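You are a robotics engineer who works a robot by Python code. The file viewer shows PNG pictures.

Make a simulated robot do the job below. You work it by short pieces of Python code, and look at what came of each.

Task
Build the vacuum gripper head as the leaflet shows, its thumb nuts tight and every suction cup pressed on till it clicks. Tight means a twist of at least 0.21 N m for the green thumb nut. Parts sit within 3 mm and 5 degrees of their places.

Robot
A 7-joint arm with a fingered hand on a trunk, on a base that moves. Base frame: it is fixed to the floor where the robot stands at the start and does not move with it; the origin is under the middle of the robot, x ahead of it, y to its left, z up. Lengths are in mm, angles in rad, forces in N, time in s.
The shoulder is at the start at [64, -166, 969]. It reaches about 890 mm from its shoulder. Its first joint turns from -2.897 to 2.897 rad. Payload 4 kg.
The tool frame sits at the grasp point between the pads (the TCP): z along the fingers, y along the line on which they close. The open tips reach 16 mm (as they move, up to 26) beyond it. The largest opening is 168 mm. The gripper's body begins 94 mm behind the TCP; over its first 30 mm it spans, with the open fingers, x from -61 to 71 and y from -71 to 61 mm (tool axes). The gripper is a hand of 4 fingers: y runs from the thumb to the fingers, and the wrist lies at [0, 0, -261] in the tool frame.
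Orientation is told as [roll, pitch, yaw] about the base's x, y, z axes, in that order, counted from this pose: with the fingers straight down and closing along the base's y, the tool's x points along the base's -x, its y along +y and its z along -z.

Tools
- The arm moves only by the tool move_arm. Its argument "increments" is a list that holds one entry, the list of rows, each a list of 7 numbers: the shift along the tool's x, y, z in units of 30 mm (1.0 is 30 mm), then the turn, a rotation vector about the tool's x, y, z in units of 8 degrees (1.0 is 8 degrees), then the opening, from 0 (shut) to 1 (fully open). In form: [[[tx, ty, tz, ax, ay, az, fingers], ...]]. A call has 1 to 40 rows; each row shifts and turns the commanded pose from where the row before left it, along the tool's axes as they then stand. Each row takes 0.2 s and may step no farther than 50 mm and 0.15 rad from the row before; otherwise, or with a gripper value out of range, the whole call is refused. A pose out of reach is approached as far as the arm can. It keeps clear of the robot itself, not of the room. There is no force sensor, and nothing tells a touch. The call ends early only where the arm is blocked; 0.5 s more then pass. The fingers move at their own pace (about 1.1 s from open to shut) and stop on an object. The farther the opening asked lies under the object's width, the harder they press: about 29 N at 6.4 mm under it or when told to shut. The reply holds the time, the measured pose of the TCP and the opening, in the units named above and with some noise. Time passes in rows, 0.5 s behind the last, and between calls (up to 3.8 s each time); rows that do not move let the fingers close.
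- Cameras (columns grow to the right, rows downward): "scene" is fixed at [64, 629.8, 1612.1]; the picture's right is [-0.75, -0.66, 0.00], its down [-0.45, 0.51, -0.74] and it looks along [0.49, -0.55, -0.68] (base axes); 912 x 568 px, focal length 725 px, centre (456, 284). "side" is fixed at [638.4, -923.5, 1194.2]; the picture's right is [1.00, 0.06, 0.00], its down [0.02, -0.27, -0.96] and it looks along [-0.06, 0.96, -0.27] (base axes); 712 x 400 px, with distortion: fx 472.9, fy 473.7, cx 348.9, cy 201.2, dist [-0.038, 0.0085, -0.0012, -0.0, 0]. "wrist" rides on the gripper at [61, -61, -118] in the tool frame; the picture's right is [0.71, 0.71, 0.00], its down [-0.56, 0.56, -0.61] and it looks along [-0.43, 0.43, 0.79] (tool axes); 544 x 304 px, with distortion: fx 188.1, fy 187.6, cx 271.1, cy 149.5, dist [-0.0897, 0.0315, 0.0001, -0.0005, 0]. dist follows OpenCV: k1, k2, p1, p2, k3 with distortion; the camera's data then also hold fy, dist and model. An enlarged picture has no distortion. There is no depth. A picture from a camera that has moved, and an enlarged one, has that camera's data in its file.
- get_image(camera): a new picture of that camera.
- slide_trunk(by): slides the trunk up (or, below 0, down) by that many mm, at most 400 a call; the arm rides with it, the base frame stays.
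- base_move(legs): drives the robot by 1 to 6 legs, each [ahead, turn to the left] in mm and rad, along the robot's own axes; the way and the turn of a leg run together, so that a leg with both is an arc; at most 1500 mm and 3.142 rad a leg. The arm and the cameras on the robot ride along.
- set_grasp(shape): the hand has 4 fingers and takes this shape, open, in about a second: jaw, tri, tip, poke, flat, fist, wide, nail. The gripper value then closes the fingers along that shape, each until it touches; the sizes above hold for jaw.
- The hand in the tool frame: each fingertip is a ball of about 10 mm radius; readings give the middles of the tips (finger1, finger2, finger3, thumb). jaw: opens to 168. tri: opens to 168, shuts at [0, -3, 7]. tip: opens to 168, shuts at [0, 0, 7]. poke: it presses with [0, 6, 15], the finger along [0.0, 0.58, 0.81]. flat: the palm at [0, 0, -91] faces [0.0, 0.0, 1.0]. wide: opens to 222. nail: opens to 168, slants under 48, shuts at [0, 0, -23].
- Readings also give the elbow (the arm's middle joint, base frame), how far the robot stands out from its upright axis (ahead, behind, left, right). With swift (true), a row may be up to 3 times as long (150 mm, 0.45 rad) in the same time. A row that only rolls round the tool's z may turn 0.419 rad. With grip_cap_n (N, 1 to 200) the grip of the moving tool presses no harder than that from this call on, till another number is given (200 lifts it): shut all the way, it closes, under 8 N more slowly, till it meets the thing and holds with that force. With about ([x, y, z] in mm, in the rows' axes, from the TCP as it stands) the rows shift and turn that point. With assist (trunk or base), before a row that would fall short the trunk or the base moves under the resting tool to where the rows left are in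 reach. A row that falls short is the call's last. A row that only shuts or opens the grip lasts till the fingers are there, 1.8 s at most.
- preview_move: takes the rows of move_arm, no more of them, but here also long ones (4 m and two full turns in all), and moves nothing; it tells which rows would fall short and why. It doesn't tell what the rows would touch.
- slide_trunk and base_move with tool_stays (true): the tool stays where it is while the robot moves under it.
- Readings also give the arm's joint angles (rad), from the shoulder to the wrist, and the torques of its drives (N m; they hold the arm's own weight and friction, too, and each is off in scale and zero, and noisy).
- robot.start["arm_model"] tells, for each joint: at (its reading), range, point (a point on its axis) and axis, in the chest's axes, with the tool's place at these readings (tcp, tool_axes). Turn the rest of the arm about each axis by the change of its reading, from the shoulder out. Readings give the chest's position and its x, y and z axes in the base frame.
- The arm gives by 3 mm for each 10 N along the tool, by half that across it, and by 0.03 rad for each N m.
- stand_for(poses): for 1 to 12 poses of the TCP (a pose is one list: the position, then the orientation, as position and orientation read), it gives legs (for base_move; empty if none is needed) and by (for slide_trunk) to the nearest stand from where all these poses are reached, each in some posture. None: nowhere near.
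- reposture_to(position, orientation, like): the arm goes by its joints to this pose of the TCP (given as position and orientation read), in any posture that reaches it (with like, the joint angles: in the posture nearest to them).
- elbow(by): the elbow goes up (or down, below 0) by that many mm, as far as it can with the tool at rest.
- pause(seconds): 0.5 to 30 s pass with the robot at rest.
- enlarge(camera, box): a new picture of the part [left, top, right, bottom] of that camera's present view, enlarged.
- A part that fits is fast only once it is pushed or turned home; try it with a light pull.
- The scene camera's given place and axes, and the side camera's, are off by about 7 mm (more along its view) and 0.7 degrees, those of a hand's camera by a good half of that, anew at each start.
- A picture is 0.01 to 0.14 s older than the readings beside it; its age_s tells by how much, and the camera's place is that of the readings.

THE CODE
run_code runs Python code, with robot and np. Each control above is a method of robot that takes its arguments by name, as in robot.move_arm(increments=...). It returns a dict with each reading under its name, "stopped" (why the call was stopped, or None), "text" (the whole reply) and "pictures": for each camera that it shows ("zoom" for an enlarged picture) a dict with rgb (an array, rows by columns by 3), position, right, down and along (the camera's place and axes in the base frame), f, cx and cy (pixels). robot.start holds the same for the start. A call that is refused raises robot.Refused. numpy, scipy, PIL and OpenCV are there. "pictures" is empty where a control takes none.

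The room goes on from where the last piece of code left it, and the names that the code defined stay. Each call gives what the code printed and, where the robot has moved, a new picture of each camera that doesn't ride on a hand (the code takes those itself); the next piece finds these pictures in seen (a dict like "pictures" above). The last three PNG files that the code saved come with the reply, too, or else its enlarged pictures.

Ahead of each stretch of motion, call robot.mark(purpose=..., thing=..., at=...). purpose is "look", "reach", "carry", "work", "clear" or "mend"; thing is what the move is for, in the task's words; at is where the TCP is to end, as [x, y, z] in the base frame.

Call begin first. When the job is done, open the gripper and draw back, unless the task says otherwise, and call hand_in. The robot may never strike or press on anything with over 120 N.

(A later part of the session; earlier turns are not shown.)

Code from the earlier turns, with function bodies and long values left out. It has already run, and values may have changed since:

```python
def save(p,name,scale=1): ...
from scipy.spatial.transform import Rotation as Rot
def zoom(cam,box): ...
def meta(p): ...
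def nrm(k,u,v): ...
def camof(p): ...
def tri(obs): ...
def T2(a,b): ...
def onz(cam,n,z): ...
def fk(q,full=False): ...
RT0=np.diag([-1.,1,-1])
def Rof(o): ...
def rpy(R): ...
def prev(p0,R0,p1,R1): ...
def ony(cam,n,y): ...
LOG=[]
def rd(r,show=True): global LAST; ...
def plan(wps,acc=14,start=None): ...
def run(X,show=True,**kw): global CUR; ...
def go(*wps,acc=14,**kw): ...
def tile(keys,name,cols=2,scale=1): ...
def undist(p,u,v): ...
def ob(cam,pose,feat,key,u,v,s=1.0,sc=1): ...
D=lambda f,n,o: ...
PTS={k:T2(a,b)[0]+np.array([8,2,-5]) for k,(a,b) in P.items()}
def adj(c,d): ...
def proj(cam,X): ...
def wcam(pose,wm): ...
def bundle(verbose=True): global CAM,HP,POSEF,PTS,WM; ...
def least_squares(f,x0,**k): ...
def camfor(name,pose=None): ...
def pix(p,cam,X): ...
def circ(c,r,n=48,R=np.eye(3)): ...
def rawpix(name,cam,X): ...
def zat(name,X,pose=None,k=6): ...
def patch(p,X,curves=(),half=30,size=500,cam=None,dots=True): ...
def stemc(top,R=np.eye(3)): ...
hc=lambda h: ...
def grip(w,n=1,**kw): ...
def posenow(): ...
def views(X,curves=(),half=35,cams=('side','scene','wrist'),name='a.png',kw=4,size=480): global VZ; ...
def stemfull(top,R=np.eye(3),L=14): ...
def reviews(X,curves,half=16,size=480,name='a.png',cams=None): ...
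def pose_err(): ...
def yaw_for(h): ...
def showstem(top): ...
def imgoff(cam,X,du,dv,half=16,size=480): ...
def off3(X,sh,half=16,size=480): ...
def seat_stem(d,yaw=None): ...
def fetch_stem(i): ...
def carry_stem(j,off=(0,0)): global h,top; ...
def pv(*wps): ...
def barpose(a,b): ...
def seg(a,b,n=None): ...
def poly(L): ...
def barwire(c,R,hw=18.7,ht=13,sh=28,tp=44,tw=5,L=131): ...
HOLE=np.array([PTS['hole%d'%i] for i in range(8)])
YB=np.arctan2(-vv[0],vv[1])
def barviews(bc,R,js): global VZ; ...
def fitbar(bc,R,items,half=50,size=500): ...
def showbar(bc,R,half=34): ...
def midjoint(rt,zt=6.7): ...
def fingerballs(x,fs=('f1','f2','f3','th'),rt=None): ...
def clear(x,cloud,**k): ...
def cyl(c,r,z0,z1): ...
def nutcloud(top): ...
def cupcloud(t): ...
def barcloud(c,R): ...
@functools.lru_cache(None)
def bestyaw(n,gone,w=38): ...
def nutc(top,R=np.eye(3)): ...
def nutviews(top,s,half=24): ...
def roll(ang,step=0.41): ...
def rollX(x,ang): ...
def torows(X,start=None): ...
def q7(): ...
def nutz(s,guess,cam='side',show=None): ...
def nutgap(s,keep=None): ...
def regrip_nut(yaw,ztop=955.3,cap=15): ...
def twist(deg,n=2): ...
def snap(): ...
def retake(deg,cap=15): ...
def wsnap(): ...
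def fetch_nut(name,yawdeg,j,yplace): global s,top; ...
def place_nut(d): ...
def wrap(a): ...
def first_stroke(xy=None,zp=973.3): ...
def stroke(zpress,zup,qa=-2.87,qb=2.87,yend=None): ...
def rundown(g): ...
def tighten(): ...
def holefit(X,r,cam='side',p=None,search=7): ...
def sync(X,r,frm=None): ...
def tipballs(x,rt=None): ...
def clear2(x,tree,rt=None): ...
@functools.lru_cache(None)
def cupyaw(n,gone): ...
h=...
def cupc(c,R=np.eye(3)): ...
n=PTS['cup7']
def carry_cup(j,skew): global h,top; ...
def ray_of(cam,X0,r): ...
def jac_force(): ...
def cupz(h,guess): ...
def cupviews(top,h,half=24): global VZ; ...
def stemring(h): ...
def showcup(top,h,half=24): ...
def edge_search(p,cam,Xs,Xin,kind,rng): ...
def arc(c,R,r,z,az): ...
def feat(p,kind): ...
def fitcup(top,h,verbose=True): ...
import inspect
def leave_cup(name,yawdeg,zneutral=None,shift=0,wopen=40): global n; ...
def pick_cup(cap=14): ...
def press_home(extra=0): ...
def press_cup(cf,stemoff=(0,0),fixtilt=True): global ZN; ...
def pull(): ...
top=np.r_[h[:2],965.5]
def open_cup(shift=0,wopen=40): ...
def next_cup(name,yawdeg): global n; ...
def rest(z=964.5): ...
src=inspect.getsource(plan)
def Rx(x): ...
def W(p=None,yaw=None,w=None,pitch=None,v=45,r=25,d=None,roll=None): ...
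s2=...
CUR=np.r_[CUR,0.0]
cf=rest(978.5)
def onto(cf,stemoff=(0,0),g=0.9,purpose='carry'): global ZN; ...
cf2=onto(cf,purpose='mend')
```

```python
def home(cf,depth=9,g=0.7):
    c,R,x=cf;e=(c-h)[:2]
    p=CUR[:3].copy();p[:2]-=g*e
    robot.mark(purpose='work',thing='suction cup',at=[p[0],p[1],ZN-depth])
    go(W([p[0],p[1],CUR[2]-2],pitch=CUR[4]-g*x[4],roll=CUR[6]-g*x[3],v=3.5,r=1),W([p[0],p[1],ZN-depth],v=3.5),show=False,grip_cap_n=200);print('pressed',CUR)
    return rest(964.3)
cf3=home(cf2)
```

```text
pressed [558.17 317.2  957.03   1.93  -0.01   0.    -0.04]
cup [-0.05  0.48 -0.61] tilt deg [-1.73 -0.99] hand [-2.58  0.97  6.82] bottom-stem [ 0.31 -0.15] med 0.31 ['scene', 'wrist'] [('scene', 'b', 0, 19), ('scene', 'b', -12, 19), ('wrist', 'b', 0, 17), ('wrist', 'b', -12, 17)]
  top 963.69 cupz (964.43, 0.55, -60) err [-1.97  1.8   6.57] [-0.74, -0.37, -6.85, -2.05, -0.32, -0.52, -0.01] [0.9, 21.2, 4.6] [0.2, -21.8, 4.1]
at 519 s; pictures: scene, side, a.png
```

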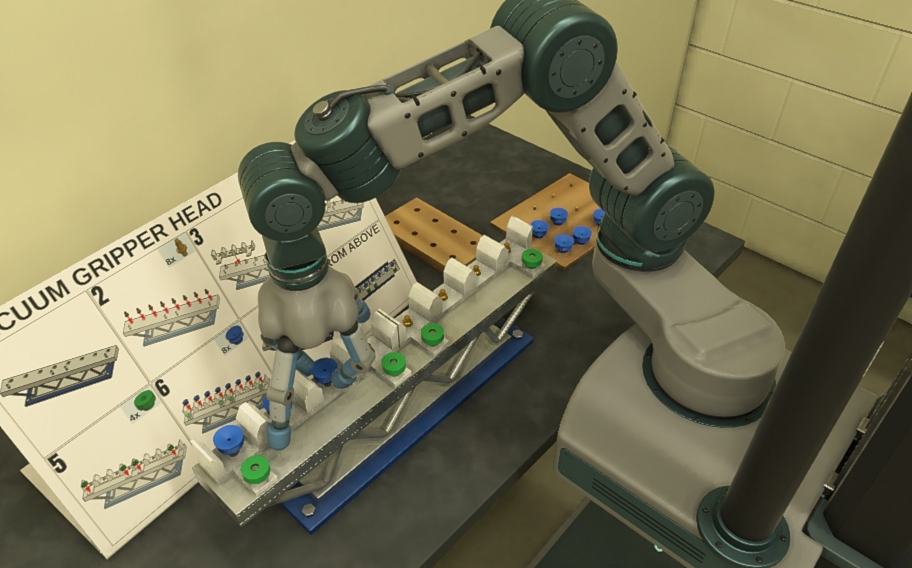

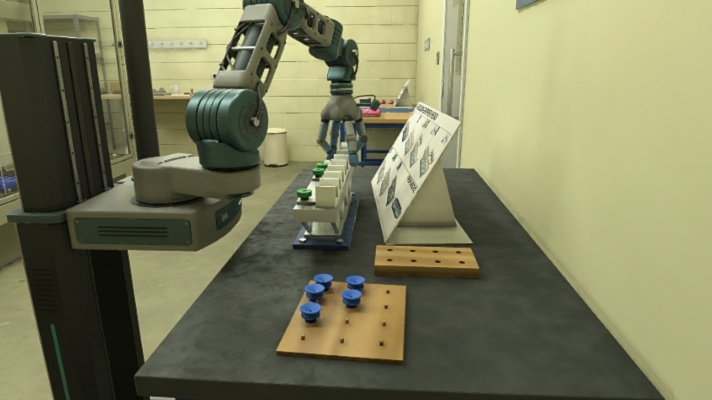

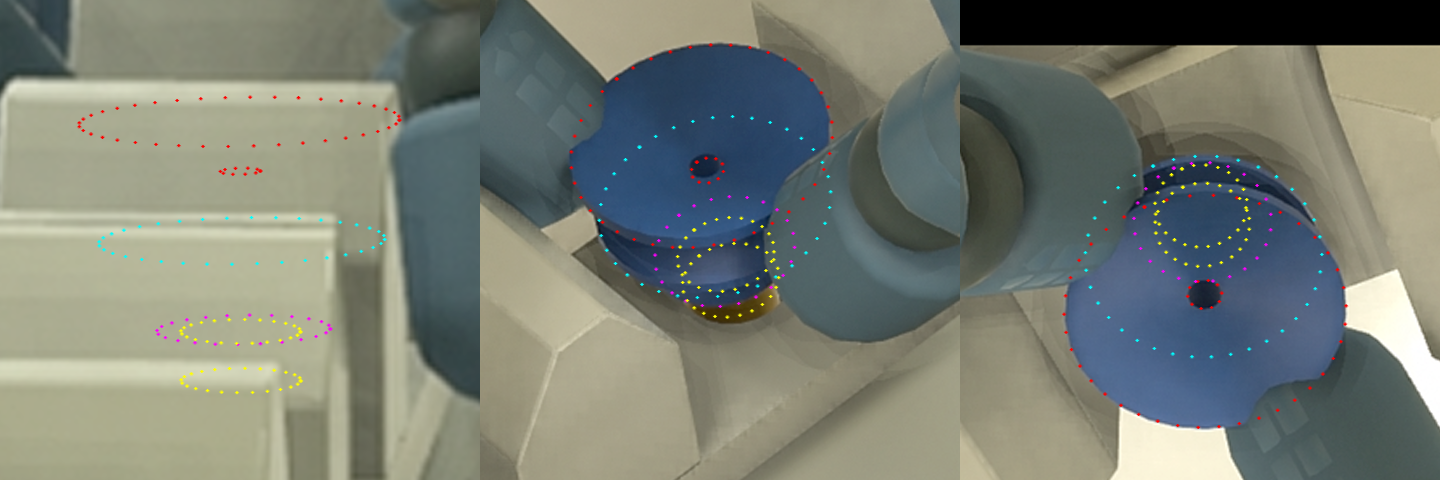

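```python
robot.mark(purpose='work',thing='suction cup',at=[CUR[0],CUR[1],970])
go(W([CUR[0],CUR[1],968.5],v=5),show=False);cf4=rest()
if cf4[0][2]<965.0:
    go(W([CUR[0],CUR[1],970.0],v=5),show=False);cf4=rest()
```

```text
cup [-0.87 -0.56 -0.81] tilt deg [-1.77 -1.78] hand [-2.46  0.43 -3.41] bottom-stem [-0.22 -1.21] med 0.31 ['scene', 'wrist'] [('scene', 'b', 0, 19), ('scene', 'b', -12, 19), ('wrist', 'b', 0, 16), ('wrist', 'b', -12, 15)]
  top 963.69 cupz (964.34, 0.69, -61) err [-1.77  0.3  -3.3 ] [0.2, -0.34, -18.17, -7.41, -0.02, -0.1, 0.08] [0.0, 21.8, 4.1] [0.3, -20.2, 4.2]
cup [-1.53 -0.4   1.18] tilt deg [-1.11 -1.4 ] hand [-2.95  0.58 -2.43] bottom-stem [-1.01 -0.81] med 0.3 ['scene', 'wrist'] [('scene', 'b', 0, 19), ('scene', 'b', -12, 19), ('wrist', 'b', 0, 16), ('wrist', 'b', -12, 16)]
  top 965.68 cupz (965.66, 0.87, -63) err [-2.57  0.4  -1.9 ] [-0.24, 0.41, -18.71, -8.46, 0.07, -0.12, 0.06] [0.0, 21.8, 4.1] [0.3, -20.2, 4.2]
at 521 s; pictures: scene, side, a.png
```

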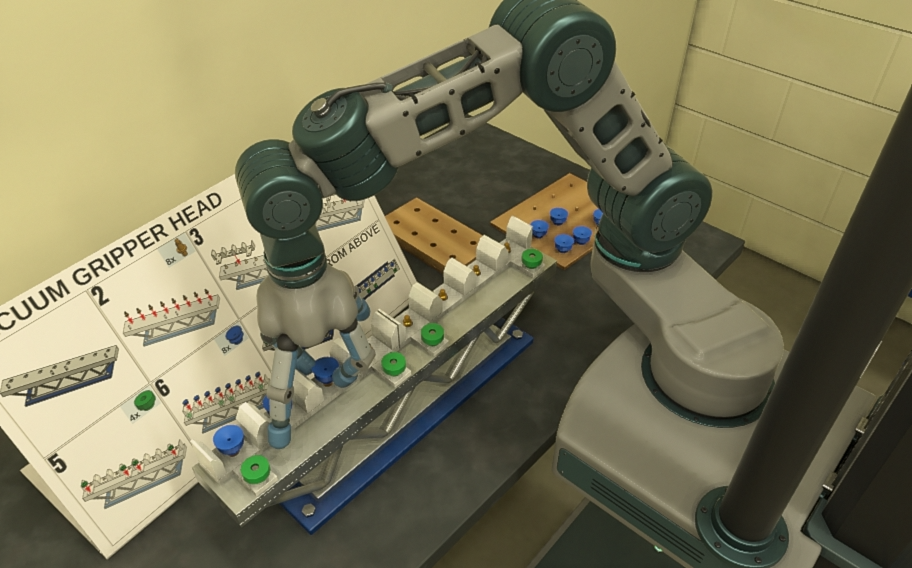

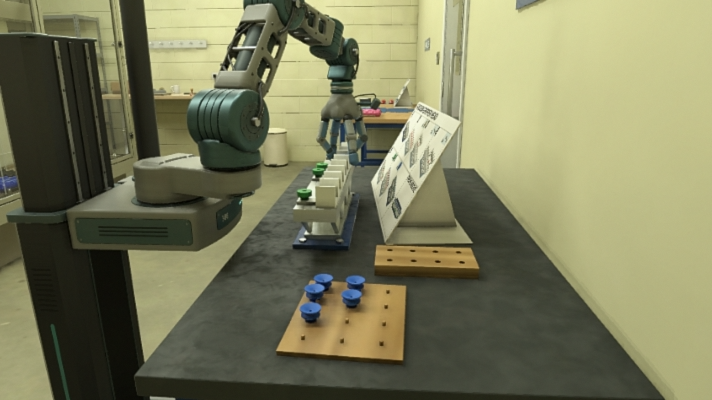

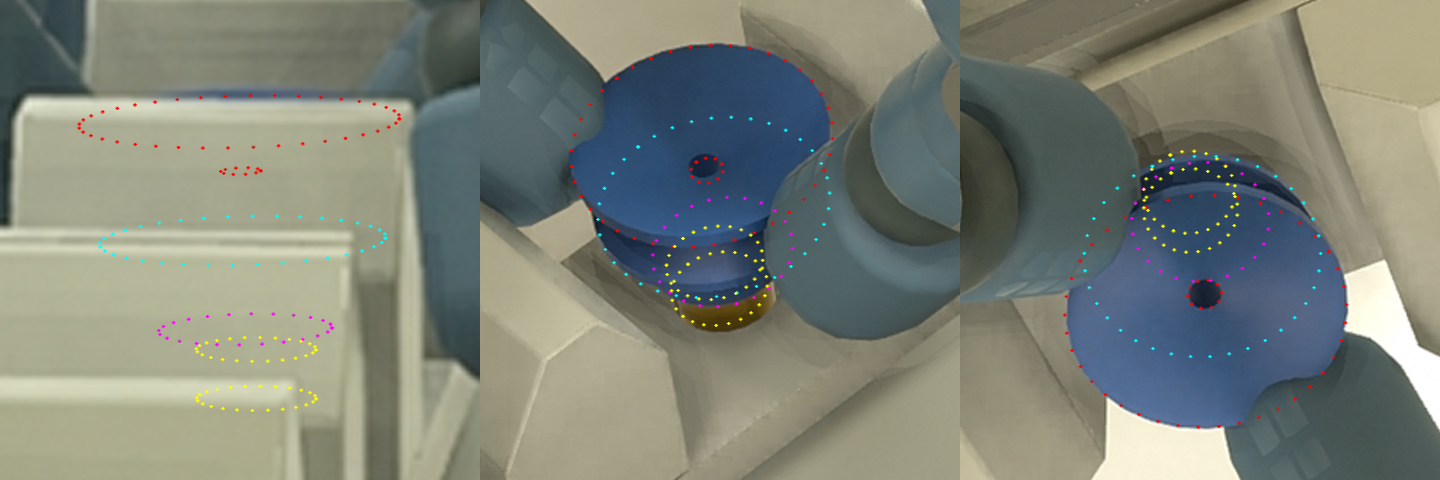

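```python
for e in LOG[-62:]:
    if 'cmd' in e and e['cmd'][1]>300 and e['cmd'][2]<990:
        print(e['clock'],'cmd',np.round(e['cmd'][:3],1),'z',e['position'][2],'err',round(e['position'][2]-e['cmd'][2],1),'w',e['width'],'tq',e['joint torques'][2:4],'tips',e['fingertips'][1],e['fingertips'][3])
```

```text
465.9 cmd [559.5 448.8 982. ] z 980.6 err -1.4 w 28.8 tq [-17.54, -5.82] tips [-1.0, 20.3, 6.6] [1.0, -23.4, 5.7]
467.0 cmd [560.7 448.  970. ] z 972.6 err 2.6 w 29.3 tq [-14.15, -4.53] tips [-1.0, 20.3, 6.6] [1.0, -23.4, 5.7]
467.6 cmd [560.7 448.  966.5] z 970.4 err 3.9 w 29.4 tq [-12.91, -3.79] tips [-1.0, 20.3, 6.6] [1.0, -23.4, 5.7]
468.2 cmd [560.7 448.  963. ] z 968.7 err 5.7 w 29.6 tq [-11.97, -3.38] tips [0.3, 20.2, 5.6] [1.0, -23.4, 5.7]
468.9 cmd [560.7 448.  959.5] z 962.7 err 3.2 w 28.8 tq [-13.81, -4.88] tips [0.3, 18.7, 4.9] [0.4, -21.5, 5.5]
469.6 cmd [560.7 448.  956. ] z 960.2 err 4.2 w 28.8 tq [-12.76, -3.58] tips [0.3, 18.7, 4.9] [0.4, -21.5, 5.5]
470.3 cmd [560.7 448.  953.5] z 959.5 err 6.0 w 30.0 tq [-11.75, -2.81] tips [0.2, 19.6, 3.2] [0.5, -21.6, 5.3]
470.7 cmd [560.7 448.  951. ] z 959.1 err 8.1 w 30.4 tq [-9.67, -2.21] tips [0.2, 19.6, 3.2] [-0.2, -21.7, 4.3]
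471.6 cmd [560.7 448.  963. ] z 961.3 err -1.7 w 30.0 tq [-20.2, -8.02] tips [-0.3, 19.0, 5.4] [-0.2, -21.7, 4.3]
472.5 cmd [562.1 448.5 961.5] z 962.8 err 1.3 w 36.0 tq [-17.15, -5.93] tips [-0.2, 23.5, 5.6] [0.2, -24.5, 4.8]
487.5 cmd [558.  381.8 982. ] z 983.1 err 1.1 w 28.6 tq [-15.92, -5.86] tips [-0.6, 21.6, 5.6] [0.1, -20.8, 4.8]
488.8 cmd [561.2 379.3 972.7] z 973.1 err 0.4 w 28.8 tq [-14.38, -5.27] tips [-0.6, 21.6, 5.6] [1.1, -22.9, 5.6]
489.8 cmd [561.2 379.3 960.5] z 967.3 err 6.8 w 29.3 tq [-8.57, -2.36] tips [-0.1, 21.0, 4.8] [1.1, -22.9, 5.6]
490.7 cmd [561.2 379.3 972. ] z 968.8 err -3.2 w 28.7 tq [-19.1, -7.91] tips [-0.2, 19.6, 5.6] [-0.3, -22.1, 6.5]
491.5 cmd [561.2 379.3 968.5] z 969.0 err 0.5 w 37.2 tq [-15.87, -5.88] tips [0.0, 25.6, 6.1] [0.1, -26.9, 5.9]
505.8 cmd [556.5 314.9 982. ] z 981.9 err -0.1 w 27.9 tq [-14.54, -5.72] tips [-0.5, 22.0, 5.8] [-0.7, -20.5, 6.0]
506.9 cmd [560.4 314.8 973. ] z 973.7 err 0.7 w 27.8 tq [-13.55, -5.37] tips [-0.5, 22.0, 5.8] [-0.2, -20.2, 6.1]
508.2 cmd [560.4 314.8 960.8] z 966.0 err 5.2 w 28.9 tq [-9.02, -2.79] tips [0.1, 21.9, 5.3] [0.2, -18.8, 5.0]
509.3 cmd [560.4 314.8 972.3] z 969.8 err -2.5 w 28.1 tq [-18.24, -8.13] tips [0.2, 22.5, 6.5] [0.1, -20.8, 6.0]
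510.2 cmd [560.4 314.8 968.8] z 969.6 err 0.8 w 42.9 tq [-14.34, -5.72] tips [0.1, 29.9, 5.9] [0.1, -29.4, 5.7]
512.0 cmd [559.7 315.3 969.4] z 968.4 err -1.0 w 30.6 tq [-16.62, -7.16] tips [0.1, 22.2, 4.9] [0.6, -21.0, 4.3]
513.3 cmd [559.7 315.3 957.5] z 965.4 err 7.9 w 31.6 tq [-7.6, -2.16] tips [0.1, 22.2, 4.9] [0.5, -20.1, 4.5]
514.6 cmd [559.7 315.3 971.5] z 972.9 err 1.4 w 31.2 tq [-14.3, -6.2] tips [0.1, 22.2, 4.9] [0.5, -20.1, 4.5]
516.3 cmd [559.7 315.3 982. ] z 981.7 err -0.3 w 31.2 tq [-13.89, -6.21] tips [-0.6, 21.1, 6.0] [-0.5, -20.4, 3.6]
517.7 cmd [558.5 317.7 971.5] z 972.1 err 0.6 w 31.5 tq [-13.39, -5.49] tips [-0.6, 21.1, 6.0] [0.2, -21.8, 4.1]
519.4 cmd [558.2 317.2 957. ] z 963.6 err 6.6 w 31.9 tq [-6.85, -2.05] tips [0.9, 21.2, 4.6] [0.2, -21.8, 4.1]
520.5 cmd [558.2 317.2 968.5] z 965.2 err -3.3 w 31.5 tq [-18.17, -7.41] tips [0.0, 21.8, 4.1] [0.3, -20.2, 4.2]
521.0 cmd [558.2 317.2 970. ] z 968.1 err -1.9 w 31.4 tq [-18.71, -8.46] tips [0.0, 21.8, 4.1] [0.3, -20.2, 4.2]
at 521 s; pictures: none, as the robot has not moved
```

```python
robot.mark(purpose='mend',thing='suction cup',at=[CUR[0],CUR[1],977])
go(W([CUR[0],CUR[1],977.5],v=7),show=False);cf=rest(975)
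c,R,x=cf;bot=c+R@[0,0,-21];g=0.7;dp=-x[4]*g;dr=-x[3]*g
p=np.r_[h[:2],953.0]+Rot.from_rotvec([dr,dp,0]).as_matrix()@(CUR[:3]-bot);ZN=p[2]-9.5;print(p,ZN)
robot.mark(purpose='work',thing='suction cup',at=[p[0],p[1],ZN-13])
go(W(p,pitch=CUR[4]+dp,roll=CUR[6]+dr,v=5,r=0.7),W([p[0],p[1],ZN+2],v=3.5),show=False);rest(968)
for d in (-1,-3.5,-6,-9.5,-13.5):
    go(W([p[0],p[1],ZN+d],v=4),show=False);print('cmd',round(CUR[2],1),'hand',LAST['position'][2]);cf=rest(965)
```

```text
cup [0.27 0.54 1.65] tilt deg [ 0.65 -0.65] hand [-1.66  1.69  0.38] bottom-stem [0.51 0.77] med 0.3 ['scene', 'wrist'] [('side', 'b', 0, 17), ('side', 'l', 0, 16), ('scene', 'b', 0, 19), ('scene', 'b', -12, 13), ('wrist', 'b', 0, 16), ('wrist', 'b', -12, 16), ('wrist', 'y', 8, 16)]
  top 976.65 cupz (976.98, 0.7, -85) err [-1.27  1.3  -0.1 ] [-0.33, -0.03, -14.27, -5.72, 0.08, 0.03, 0.03] [-0.2, 20.9, 4.6] [0.3, -20.2, 4.2]
[557.83 316.6  974.83] 965.3264698456095
cup [-0.53 -0.67  1.38] tilt deg [0.21 0.12] hand [-2.13  1.02  3.09] bottom-stem [-0.57 -0.6 ] med 0.24 ['scene', 'wrist'] [('side', 'b', 0, 13), ('scene', 'b', 0, 19), ('scene', 'b', -12, 14), ('wrist', 'b', 0, 16), ('wrist', 'b', -12, 16), ('wrist', 'y', 8, 10)]
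  top 969.38 cupz (969.74, 0.76, -73) err [-2.43  0.2   2.37] [0.16, 0.04, -11.92, -4.17, -0.08, -0.06, 0.07] [-0.2, 20.9, 4.6] [0.3, -20.2, 4.2]
cmd 964.3 hand 967.0
cup [-0.76 -0.14  2.86] tilt deg [-1.37 -0.26] hand [-2.26  1.38  4.22] bottom-stem [-0.66 -0.64] med 0.21 ['scene', 'wrist'] [('side', 'b', 0, 10), ('scene', 'b', 0, 19), ('scene', 'b', -12, 19), ('wrist', 'b', 0, 16), ('wrist', 'b', -12, 16), ('wrist', 'y', 8, 6)]
  top 967.86 cupz (967.94, 0.41, -71) err [-1.43  1.7   2.67] [-0.44, 0.19, -10.63, -3.61, 0.07, -0.14, 0.07] [-0.2, 20.9, 4.6] [0.3, -20.2, 4.2]
cmd 961.8 hand 965.2
cup [-1.17  0.25  2.09] tilt deg [-2.26 -1.23] hand [-2.82  1.78  5.35] bottom-stem [-0.72 -0.57] med 0.34 ['scene', 'wrist'] [('side', 'b', 0, 4), ('scene', 'b', 0, 19), ('scene', 'b', -12, 19), ('wrist', 'b', 0, 16), ('wrist', 'b', -12, 15)]
  top 967.09 cupz (966.87, 0.21, -64) err [-1.63  2.1   3.37] [0.51, 0.46, -9.44, -2.94, 0.05, -0.3, 0.06] [-0.2, 20.9, 4.6] [0.3, -20.2, 4.2]
cmd 959.3 hand 963.8
cup [-0.3  -0.46 -1.12] tilt deg [-2.12 -1.08] hand [-1.98  1.11  4.73] bottom-stem [ 0.1  -1.23] med 0.27 ['scene', 'wrist'] [('scene', 'b', 0, 19), ('scene', 'b', -12, 19), ('wrist', 'b', 0, 16), ('wrist', 'b', -12, 16)]
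  top 963.88 cupz (964.9, 0.42, -61) err [-1.83  1.3   4.47] [0.56, 0.15, -9.34, -2.9, 0.08, -0.29, 0.07] [-0.2, 20.9, 4.6] [0.3, -20.2, 4.2]
cmd 955.8 hand 962.4
cup [ 0.04 -0.58 -1.46] tilt deg [-1.49  0.18] hand [-1.95  1.07  6.52] bottom-stem [-0.03 -1.13] med 0.28 ['scene', 'wrist'] [('scene', 'b', 0, 19), ('scene', 'b', -12, 17), ('wrist', 'b', 0, 16), ('wrist', 'b', -12, 16)]
  top 963.54 cupz (964.56, 0.5, -60) err [-1.43  1.3   6.57] [0.44, 0.49, -7.91, -2.22, 0.1, -0.3, 0.01] [-0.2, 19.8, 4.5] [0.3, -20.2, 4.2]
cmd 951.8 hand 959.3
cup [-0.1  -0.73 -1.4 ] tilt deg [-2.47 -0.57] hand [-2.68  1.21  7.62] bottom-stem [ 0.1  -1.64] med 0.27 ['scene', 'wrist'] [('scene', 'b', 0, 19), ('scene', 'b', -12, 19), ('wrist', 'b', 0, 16), ('wrist', 'b', -12, 15)]
  top 963.6 cupz (965.12, 0.53, -61) err [-2.83 -0.1   7.47] [0.03, -0.28, -6.22, -1.39, -0.23, -0.45, -0.11] [-0.2, 19.8, 4.5] [0.3, -20.2, 4.2]
at 526 s; pictures: scene, side, a.png
```

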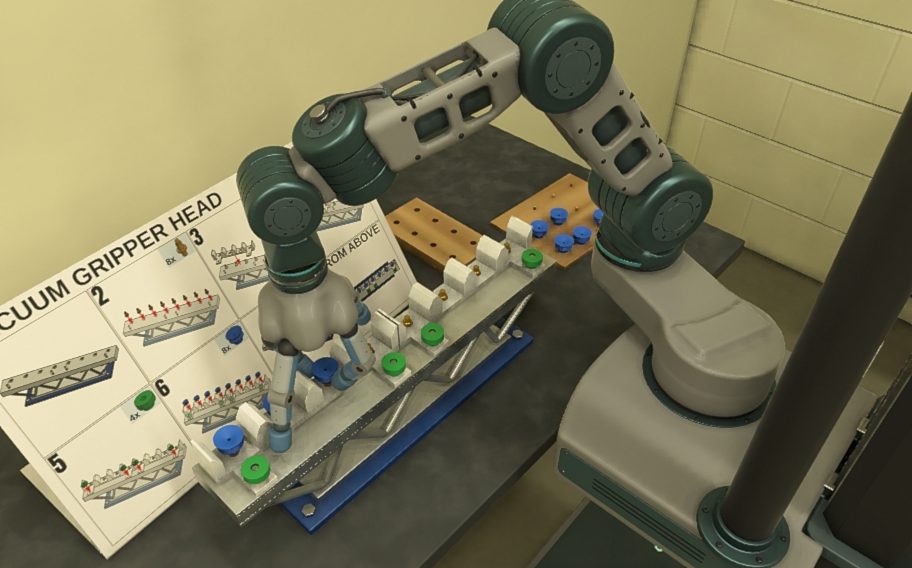

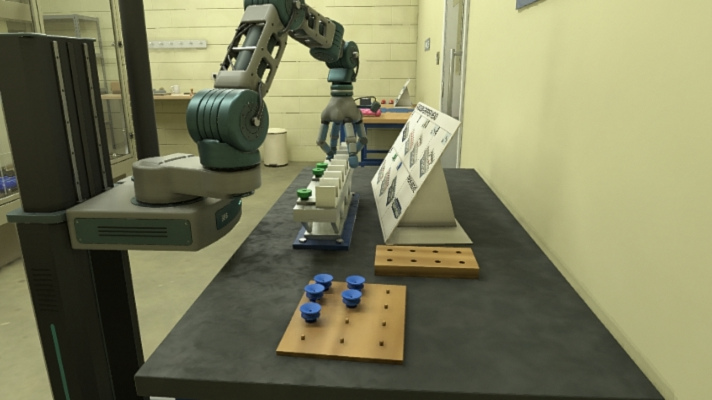

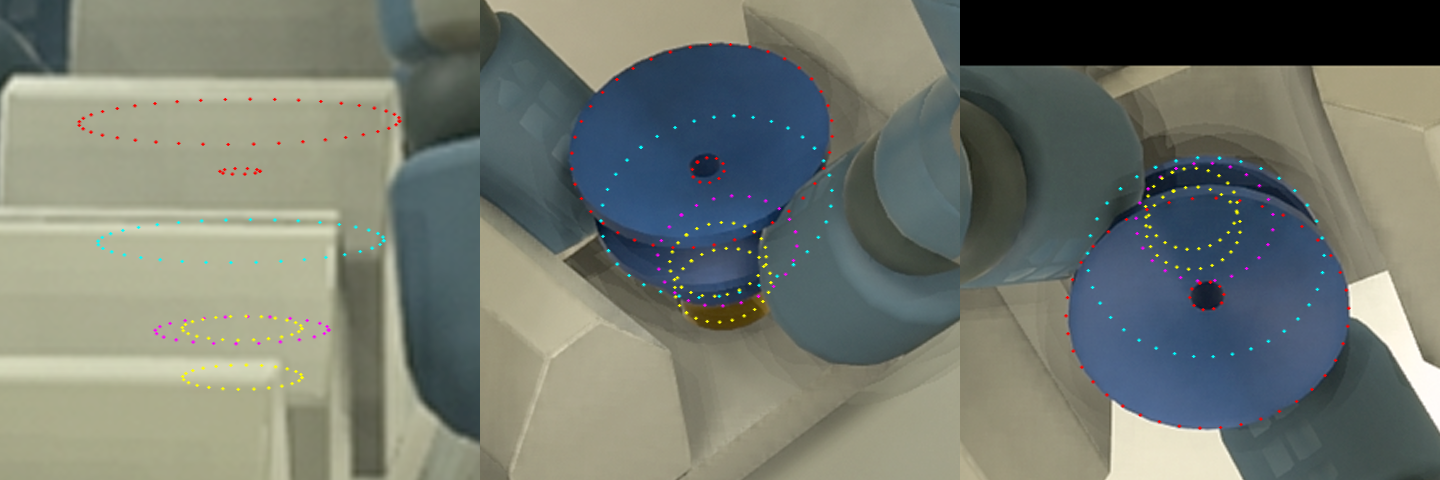

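```python
robot.mark(purpose='work',thing='suction cup',at=[CUR[0],CUR[1],962.7])
go(W([CUR[0],CUR[1],962.7],v=5),show=False);cf4=rest()
```

```text
cup [ 0.16 -1.57 -0.92] tilt deg [-0.72 -0.37] hand [-1.95  0.89 -2.38] bottom-stem [ 0.29 -1.84] med 0.23 ['scene', 'wrist'] [('scene', 'b', 0, 19), ('scene', 'b', -12, 17), ('wrist', 'b', 0, 16), ('wrist', 'b', -12, 16)]
  top 963.58 cupz (965.54, 1.06, -61) err [-1.13  1.2  -2.5 ] [-0.2, -0.11, -16.06, -5.62, -0.02, 0.62, -0.03] [-0.2, 19.8, 4.5] [0.3, -20.2, 4.2]
at 527 s; pictures: scene, side, a.png
```

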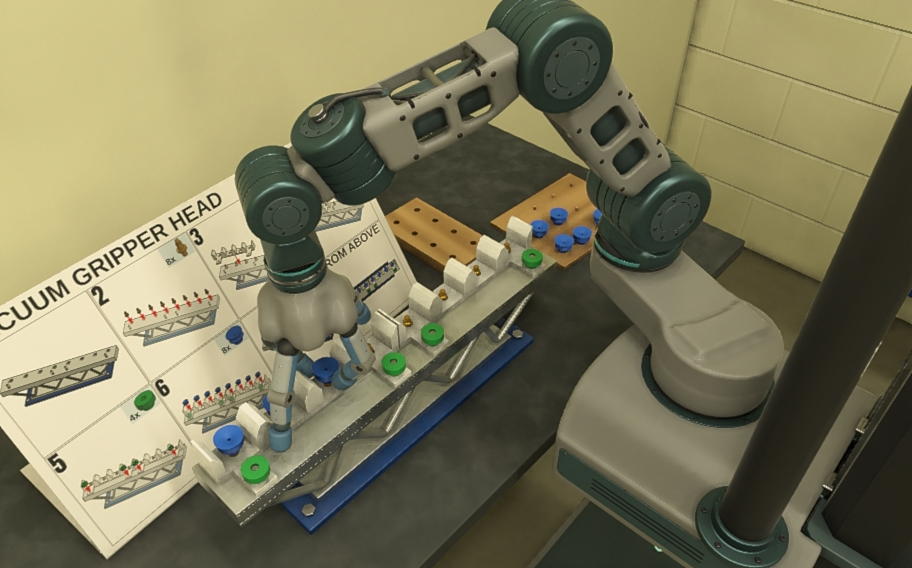

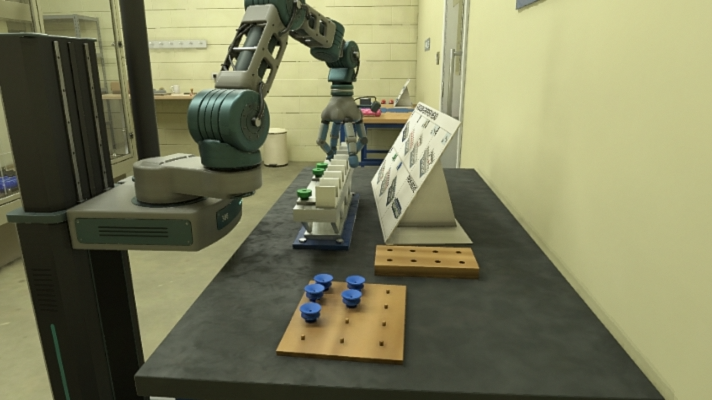

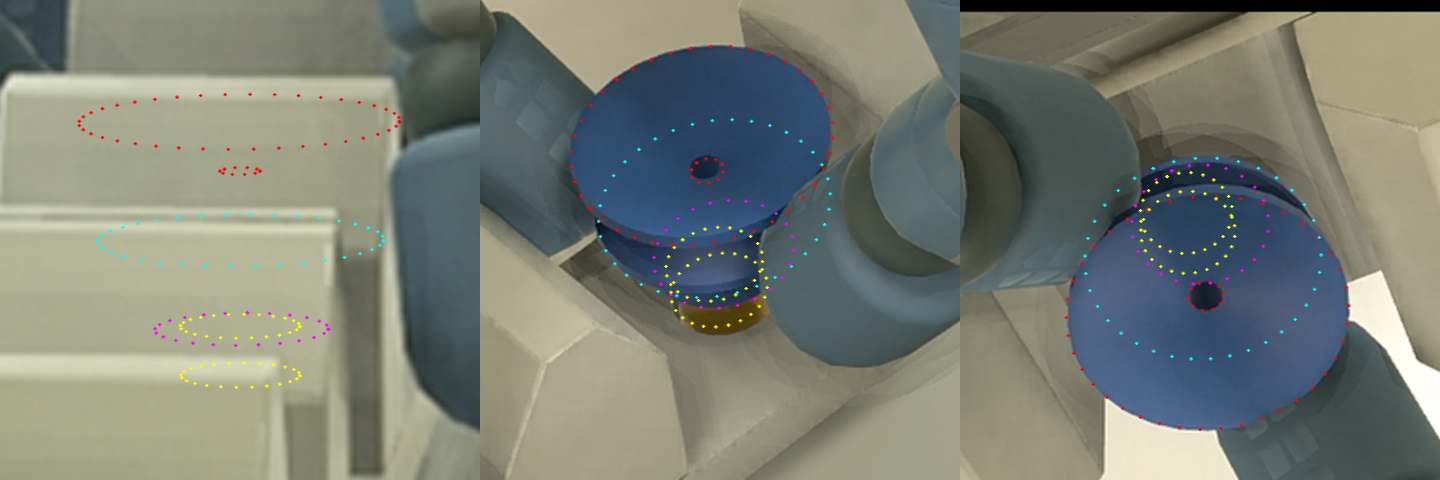

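```python
ZN=960.5
cf5=open_cup(wopen=42)
```

```text
open 40.8 [[96.2, -0.1, 5.2], [0.1, 24.6, 5.6], [-98.3, 0.5, 5.1], [0.7, -25.3, 4.1]] [-3.53  0.5  -0.9 ] (964.86, 0.86, -64)
cup [-0.86 -0.69  0.08] tilt deg [-1.74 -1.24] hand [-3.54  0.63 -0.71] bottom-stem [-0.4  -1.33] med 0.3 ['scene', 'wrist'] [('scene', 'b', 0, 19), ('scene', 'b', -12, 19), ('wrist', 'b', 0, 16), ('wrist', 'b', -12, 15)]
rest top 964.0809993181634
at 528 s; pictures: scene, side, a.png
```

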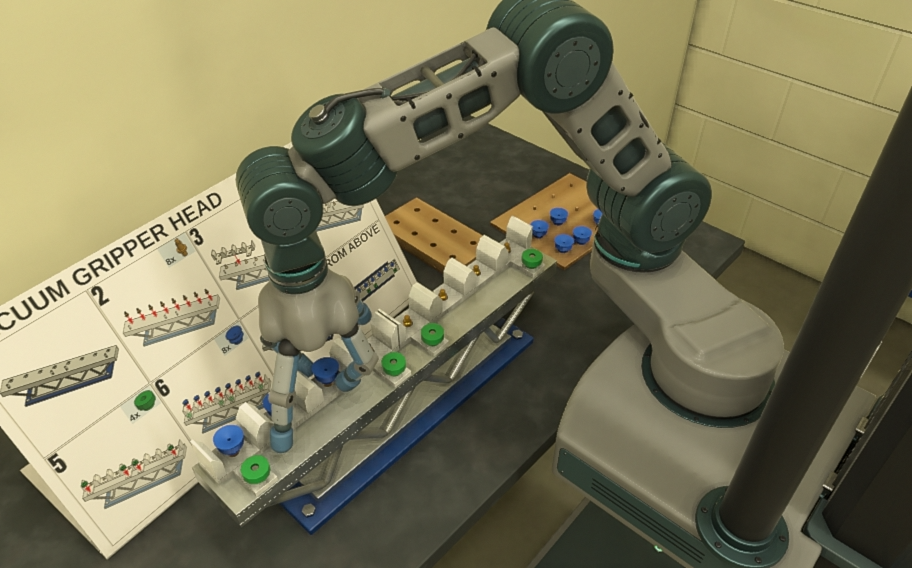

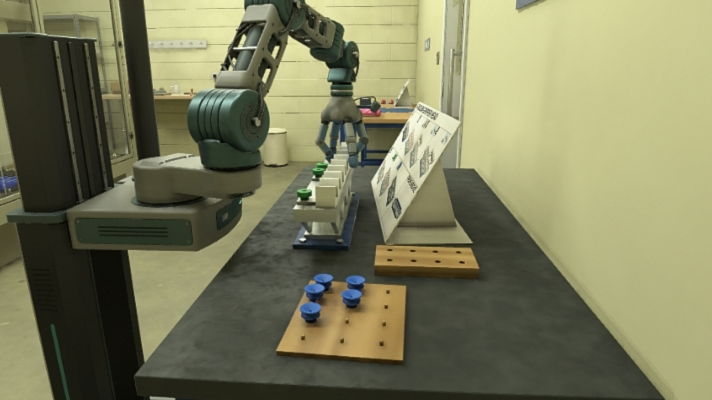

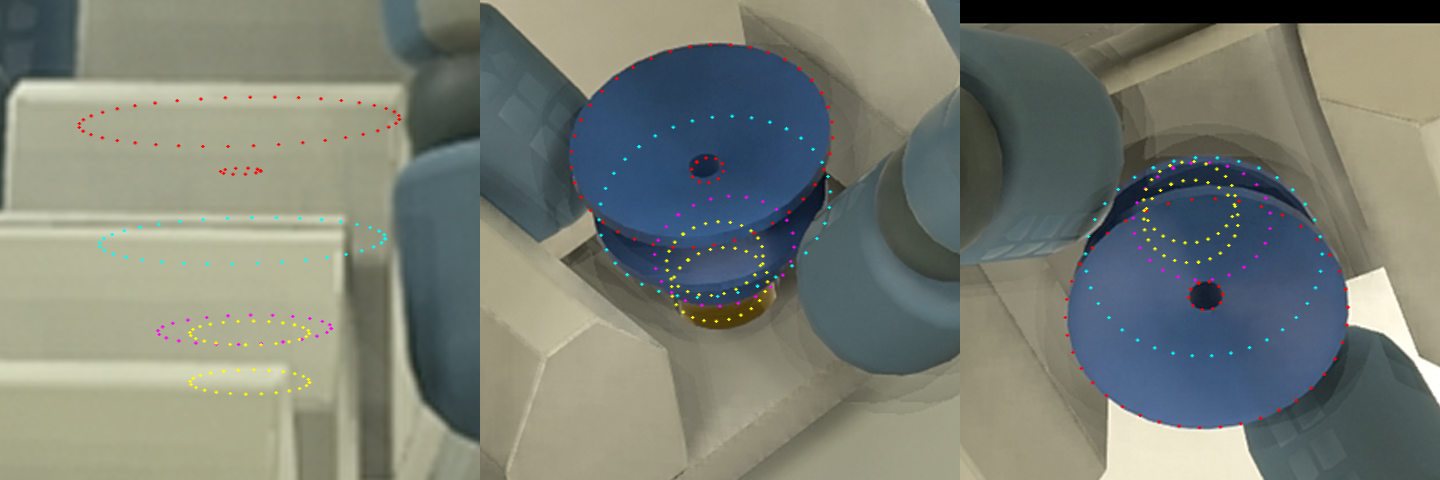

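```python
def next_cup(name,yawdeg,first=None):
    global n
    here=CUR[:3].copy();n=PTS[name];y=np.radians(yawdeg);y0=CUR[3]
    wp=(first or [])+[W([here[0],here[1],1012],v=22,r=16)]
    if here[1]>130: wp.append(W([566,60,1012],r=60,w=46,pitch=0,roll=0))
    wp+=[W([590,-205,1005],r=50,yaw=y0+(y-y0)*0.5,w=46,pitch=0,roll=0),W([n[0],n[1],915],yaw=y,r=25),W([n[0],n[1],877],v=22)]
    X=plan(wp);pr=robot.preview_move(increments=[torows(X)])['text'].split('\n')[0];assert pr.startswith('every'),pr
    robot.mark(purpose='reach',thing='suction cup',at=[n[0],n[1],853.6])
    run(X,show=False);print(LAST['fingertips'],LAST['joint angles'],LAST['orientation']);sync(n,2.0,here)
x=CUR.copy();x[0]+=1.2;x[5]=50;run([x],show=False);print(LAST['width'],LAST['fingertips'])
next_cup('cup2',38)
print([cupz(HOLE[j],964.5) for j in (7,6,5)])
views(n,cupc(n+[0,0,5]),half=40,kw=3,name='s.png',size=400,cams=('side','wrist'))
```

```text
49.0 [[116.0, 0.1, -5.9], [-1.0, 32.7, 7.4], [-114.1, -0.1, -5.4], [-0.3, -33.3, 5.7]]
[[123.5, 0.1, -13.2], [0.2, 32.1, 6.7], [-123.5, 0.2, -13.4], [0.5, -33.1, 7.2]] [1.443, -1.042, 0.344, 2.103, 0.002, 0.695, -2.639] [-0.001, -0.001, 0.663]
sync: wrist says hand is off by [-0.4 -0.2] reading [-0.47 -0.83  0.4 ] contrast -134
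yaw fix -0.0004
[(964.52, 0.32, -156), (964.6, 0.94, -152), (964.77, 0.56, -147)]
at 534 s; pictures: scene, side, s.png
```

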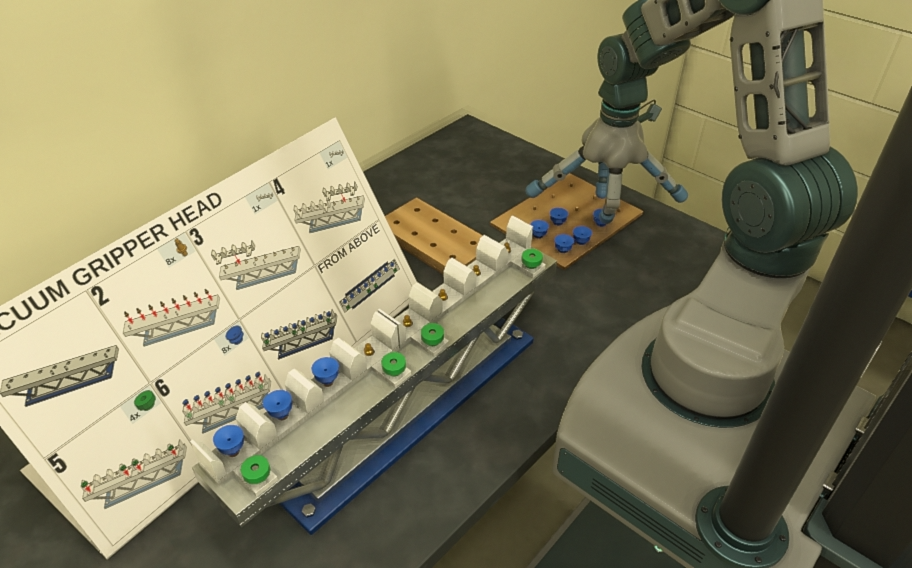

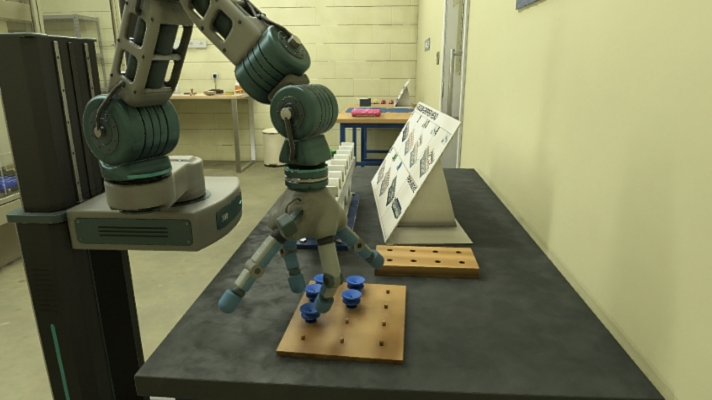

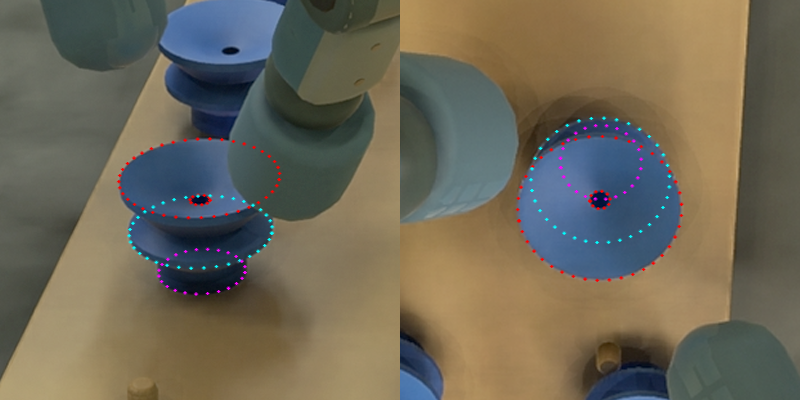

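```python
def pick_cup(cap=200,off=1.0,z=853.5):
    q=n[:2]-off*Rx(CUR)[:2,1]
    robot.mark(purpose='reach',thing='suction cup',at=[q[0],q[1],z])
    go(W([q[0],q[1],868],v=10,r=3),W([q[0],q[1],z],v=10),show=False);print('at cup',pose_err())
    grip(0,show=False,grip_cap_n=cap);print('grip',LAST['width'],LAST['fingertips'])
    views(n,cupc(n+[0,0,5]),half=30,kw=3,name='s.png',size=360,cams=('side','wrist'))
    assert 24<LAST['width']<36
pick_cup()
carry_cup(4,22)
cf=fitcup(top,h)
```

```text
at cup [-1.08  0.96  0.1 ]
grip 28.9 [[114.2, 0.1, -5.0], [-0.1, 21.6, 6.0], [-115.2, -0.5, -5.3], [-0.2, -21.2, 5.1]]
Traceback (most recent call last):
  File "code125", line 9, in <module>
    carry_cup(4,22)
    ~~~~~~~~~^^^^^^
  File "code89", line 8, in carry_cup
    pr=robot.preview_move(increments=[torows(np.vstack([X,X[-1]-[0,0,20,0,0,0]]))])['text'].split('\n')[0];assert pr.startswith('every'),pr
                                                          ~~~~~^~~~~~~~~~~~~~~
ValueError: operands could not be broadcast together with shapes (7,) (6,)
at 537 s; pictures: scene, side, s.png
```

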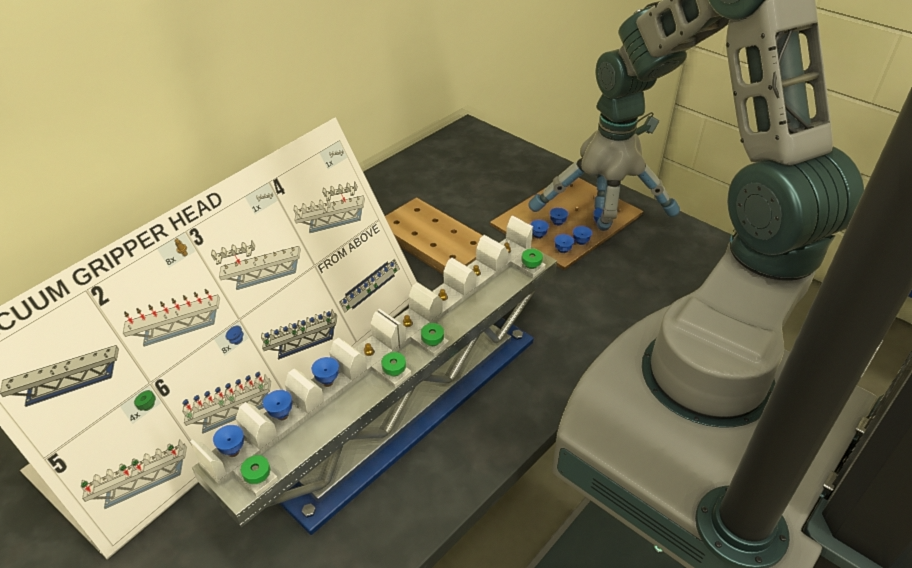

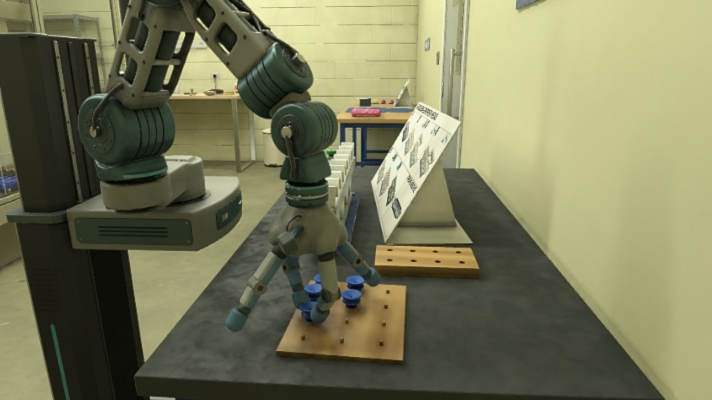

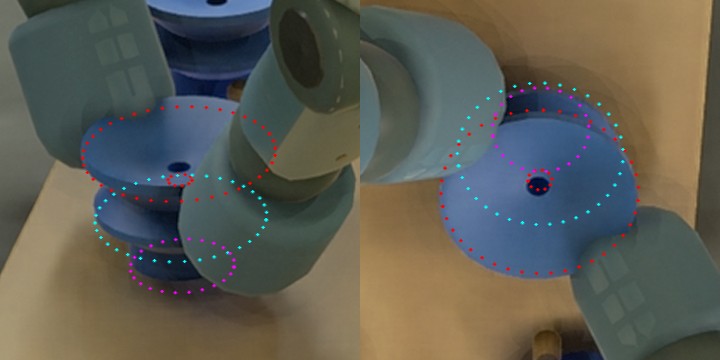

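```python
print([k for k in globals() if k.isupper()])
print({k:np.round(v,1) for k,v in PTS.items() if not k.startswith('cup')})
for k in ('STUD','NUT','STUDS','SS'):
    if k in globals(): print(k,globals()[k])
```

```text
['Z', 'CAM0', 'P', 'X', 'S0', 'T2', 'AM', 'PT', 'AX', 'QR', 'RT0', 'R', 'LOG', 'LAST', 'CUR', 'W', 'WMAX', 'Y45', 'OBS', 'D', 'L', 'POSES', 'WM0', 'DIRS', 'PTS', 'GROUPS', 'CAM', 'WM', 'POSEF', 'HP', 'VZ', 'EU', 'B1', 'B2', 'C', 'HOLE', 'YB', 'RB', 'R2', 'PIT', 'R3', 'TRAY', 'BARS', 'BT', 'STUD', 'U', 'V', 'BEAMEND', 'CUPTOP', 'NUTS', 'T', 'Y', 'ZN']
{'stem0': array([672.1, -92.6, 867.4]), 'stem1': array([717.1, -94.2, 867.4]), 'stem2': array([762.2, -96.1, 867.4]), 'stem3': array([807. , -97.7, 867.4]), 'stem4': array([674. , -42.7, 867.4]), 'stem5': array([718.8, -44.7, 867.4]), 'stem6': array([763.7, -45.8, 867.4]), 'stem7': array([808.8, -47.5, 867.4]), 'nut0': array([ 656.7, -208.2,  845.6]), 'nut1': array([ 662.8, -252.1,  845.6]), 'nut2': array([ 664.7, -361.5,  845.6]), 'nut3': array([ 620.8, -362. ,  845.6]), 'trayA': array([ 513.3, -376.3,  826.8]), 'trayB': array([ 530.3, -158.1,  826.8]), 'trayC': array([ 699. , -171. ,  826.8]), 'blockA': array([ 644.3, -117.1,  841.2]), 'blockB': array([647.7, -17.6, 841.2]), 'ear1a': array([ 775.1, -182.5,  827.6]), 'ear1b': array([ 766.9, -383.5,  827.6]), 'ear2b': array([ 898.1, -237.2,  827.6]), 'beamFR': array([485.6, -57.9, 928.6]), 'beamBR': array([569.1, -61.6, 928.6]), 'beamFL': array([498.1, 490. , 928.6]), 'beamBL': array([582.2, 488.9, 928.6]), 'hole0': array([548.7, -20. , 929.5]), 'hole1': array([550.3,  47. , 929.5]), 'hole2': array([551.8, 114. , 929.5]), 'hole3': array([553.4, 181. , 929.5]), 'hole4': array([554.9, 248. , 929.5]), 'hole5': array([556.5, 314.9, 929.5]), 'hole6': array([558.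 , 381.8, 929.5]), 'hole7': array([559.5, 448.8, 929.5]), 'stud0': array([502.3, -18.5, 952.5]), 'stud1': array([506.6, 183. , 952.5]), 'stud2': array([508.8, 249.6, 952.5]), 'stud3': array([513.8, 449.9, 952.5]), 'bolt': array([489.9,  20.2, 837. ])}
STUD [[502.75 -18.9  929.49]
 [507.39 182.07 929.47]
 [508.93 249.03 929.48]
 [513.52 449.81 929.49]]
at 537 s; pictures: none, as the robot has not moved
```

```python
def carry_cup(j,skew,dry=False):
    global h,top
    h=HOLE[j];yp=YB+np.radians(90+skew);y=CUR[3];f=CUR[:3].copy()
    X=plan([W(d=[0,0,50],v=22,r=18),W([590,-205,1011],r=50,yaw=y+(yp-y)*0.45,v=40),W([h[0]+(8 if j>2 else 0),min(h[1],100),1012],yaw=yp,r=60 if j>2 else 22)]+([W([h[0],h[1],1012],r=22)] if j>2 else [])+[W([h[0],h[1],982],v=12)],acc=12)
    pr=robot.preview_move(increments=[torows(np.vstack([X,X[-1]-[0,0,22,0,0,0,0]]))])['text']
    if dry: print(pr);return X
    assert pr.startswith('every'),pr
    robot.mark(purpose='carry',thing='suction cup',at=list(X[-1,:3]))
    run(X)
    top=np.r_[h[:2],CUR[2]-4.0];cupviews(top,h)
carry_cup(4,22)
cf=fitcup(top,h)
```

```text
n 26 cmd [554.92 247.97 982.     1.93   0.     0.     0.  ] err [-1.52 -0.87 -1.4 ]
t 542.4 p [553.4, 247.1, 980.6] o [0.001, -0.002, 1.931] w 28.8 stop None 
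  q [0.588, -1.639, 0.332, 1.7, -0.003, 1.11, -2.449] tq [0.25, -0.24, -13.08, -5.57, -0.1, -0.12, 0.03] 
  tips [[97.5, 0.1, 5.4], [-0.1, 21.6, 6.0], [-97.7, 0.4, 4.2], [-0.2, -21.2, 5.1]] chest [161.1, 0.2, 1100.6]
cup [-3.17  0.73 -0.22] tilt deg [ 0.52 -1.4 ] hand [-1.85  0.23 -0.  ] bottom-stem [-2.65  0.92] med 0.26 ['scene', 'wrist'] [('side', 'b', 0, 17), ('side', 'l', 0, 17), ('scene', 'b', 0, 19), ('scene', 'b', -12, 12), ('wrist', 'b', 0, 17), ('wrist', 'b', -12, 17), ('wrist', 'y', 8, 17)]
at 542 s; pictures: scene, side, a.png
```

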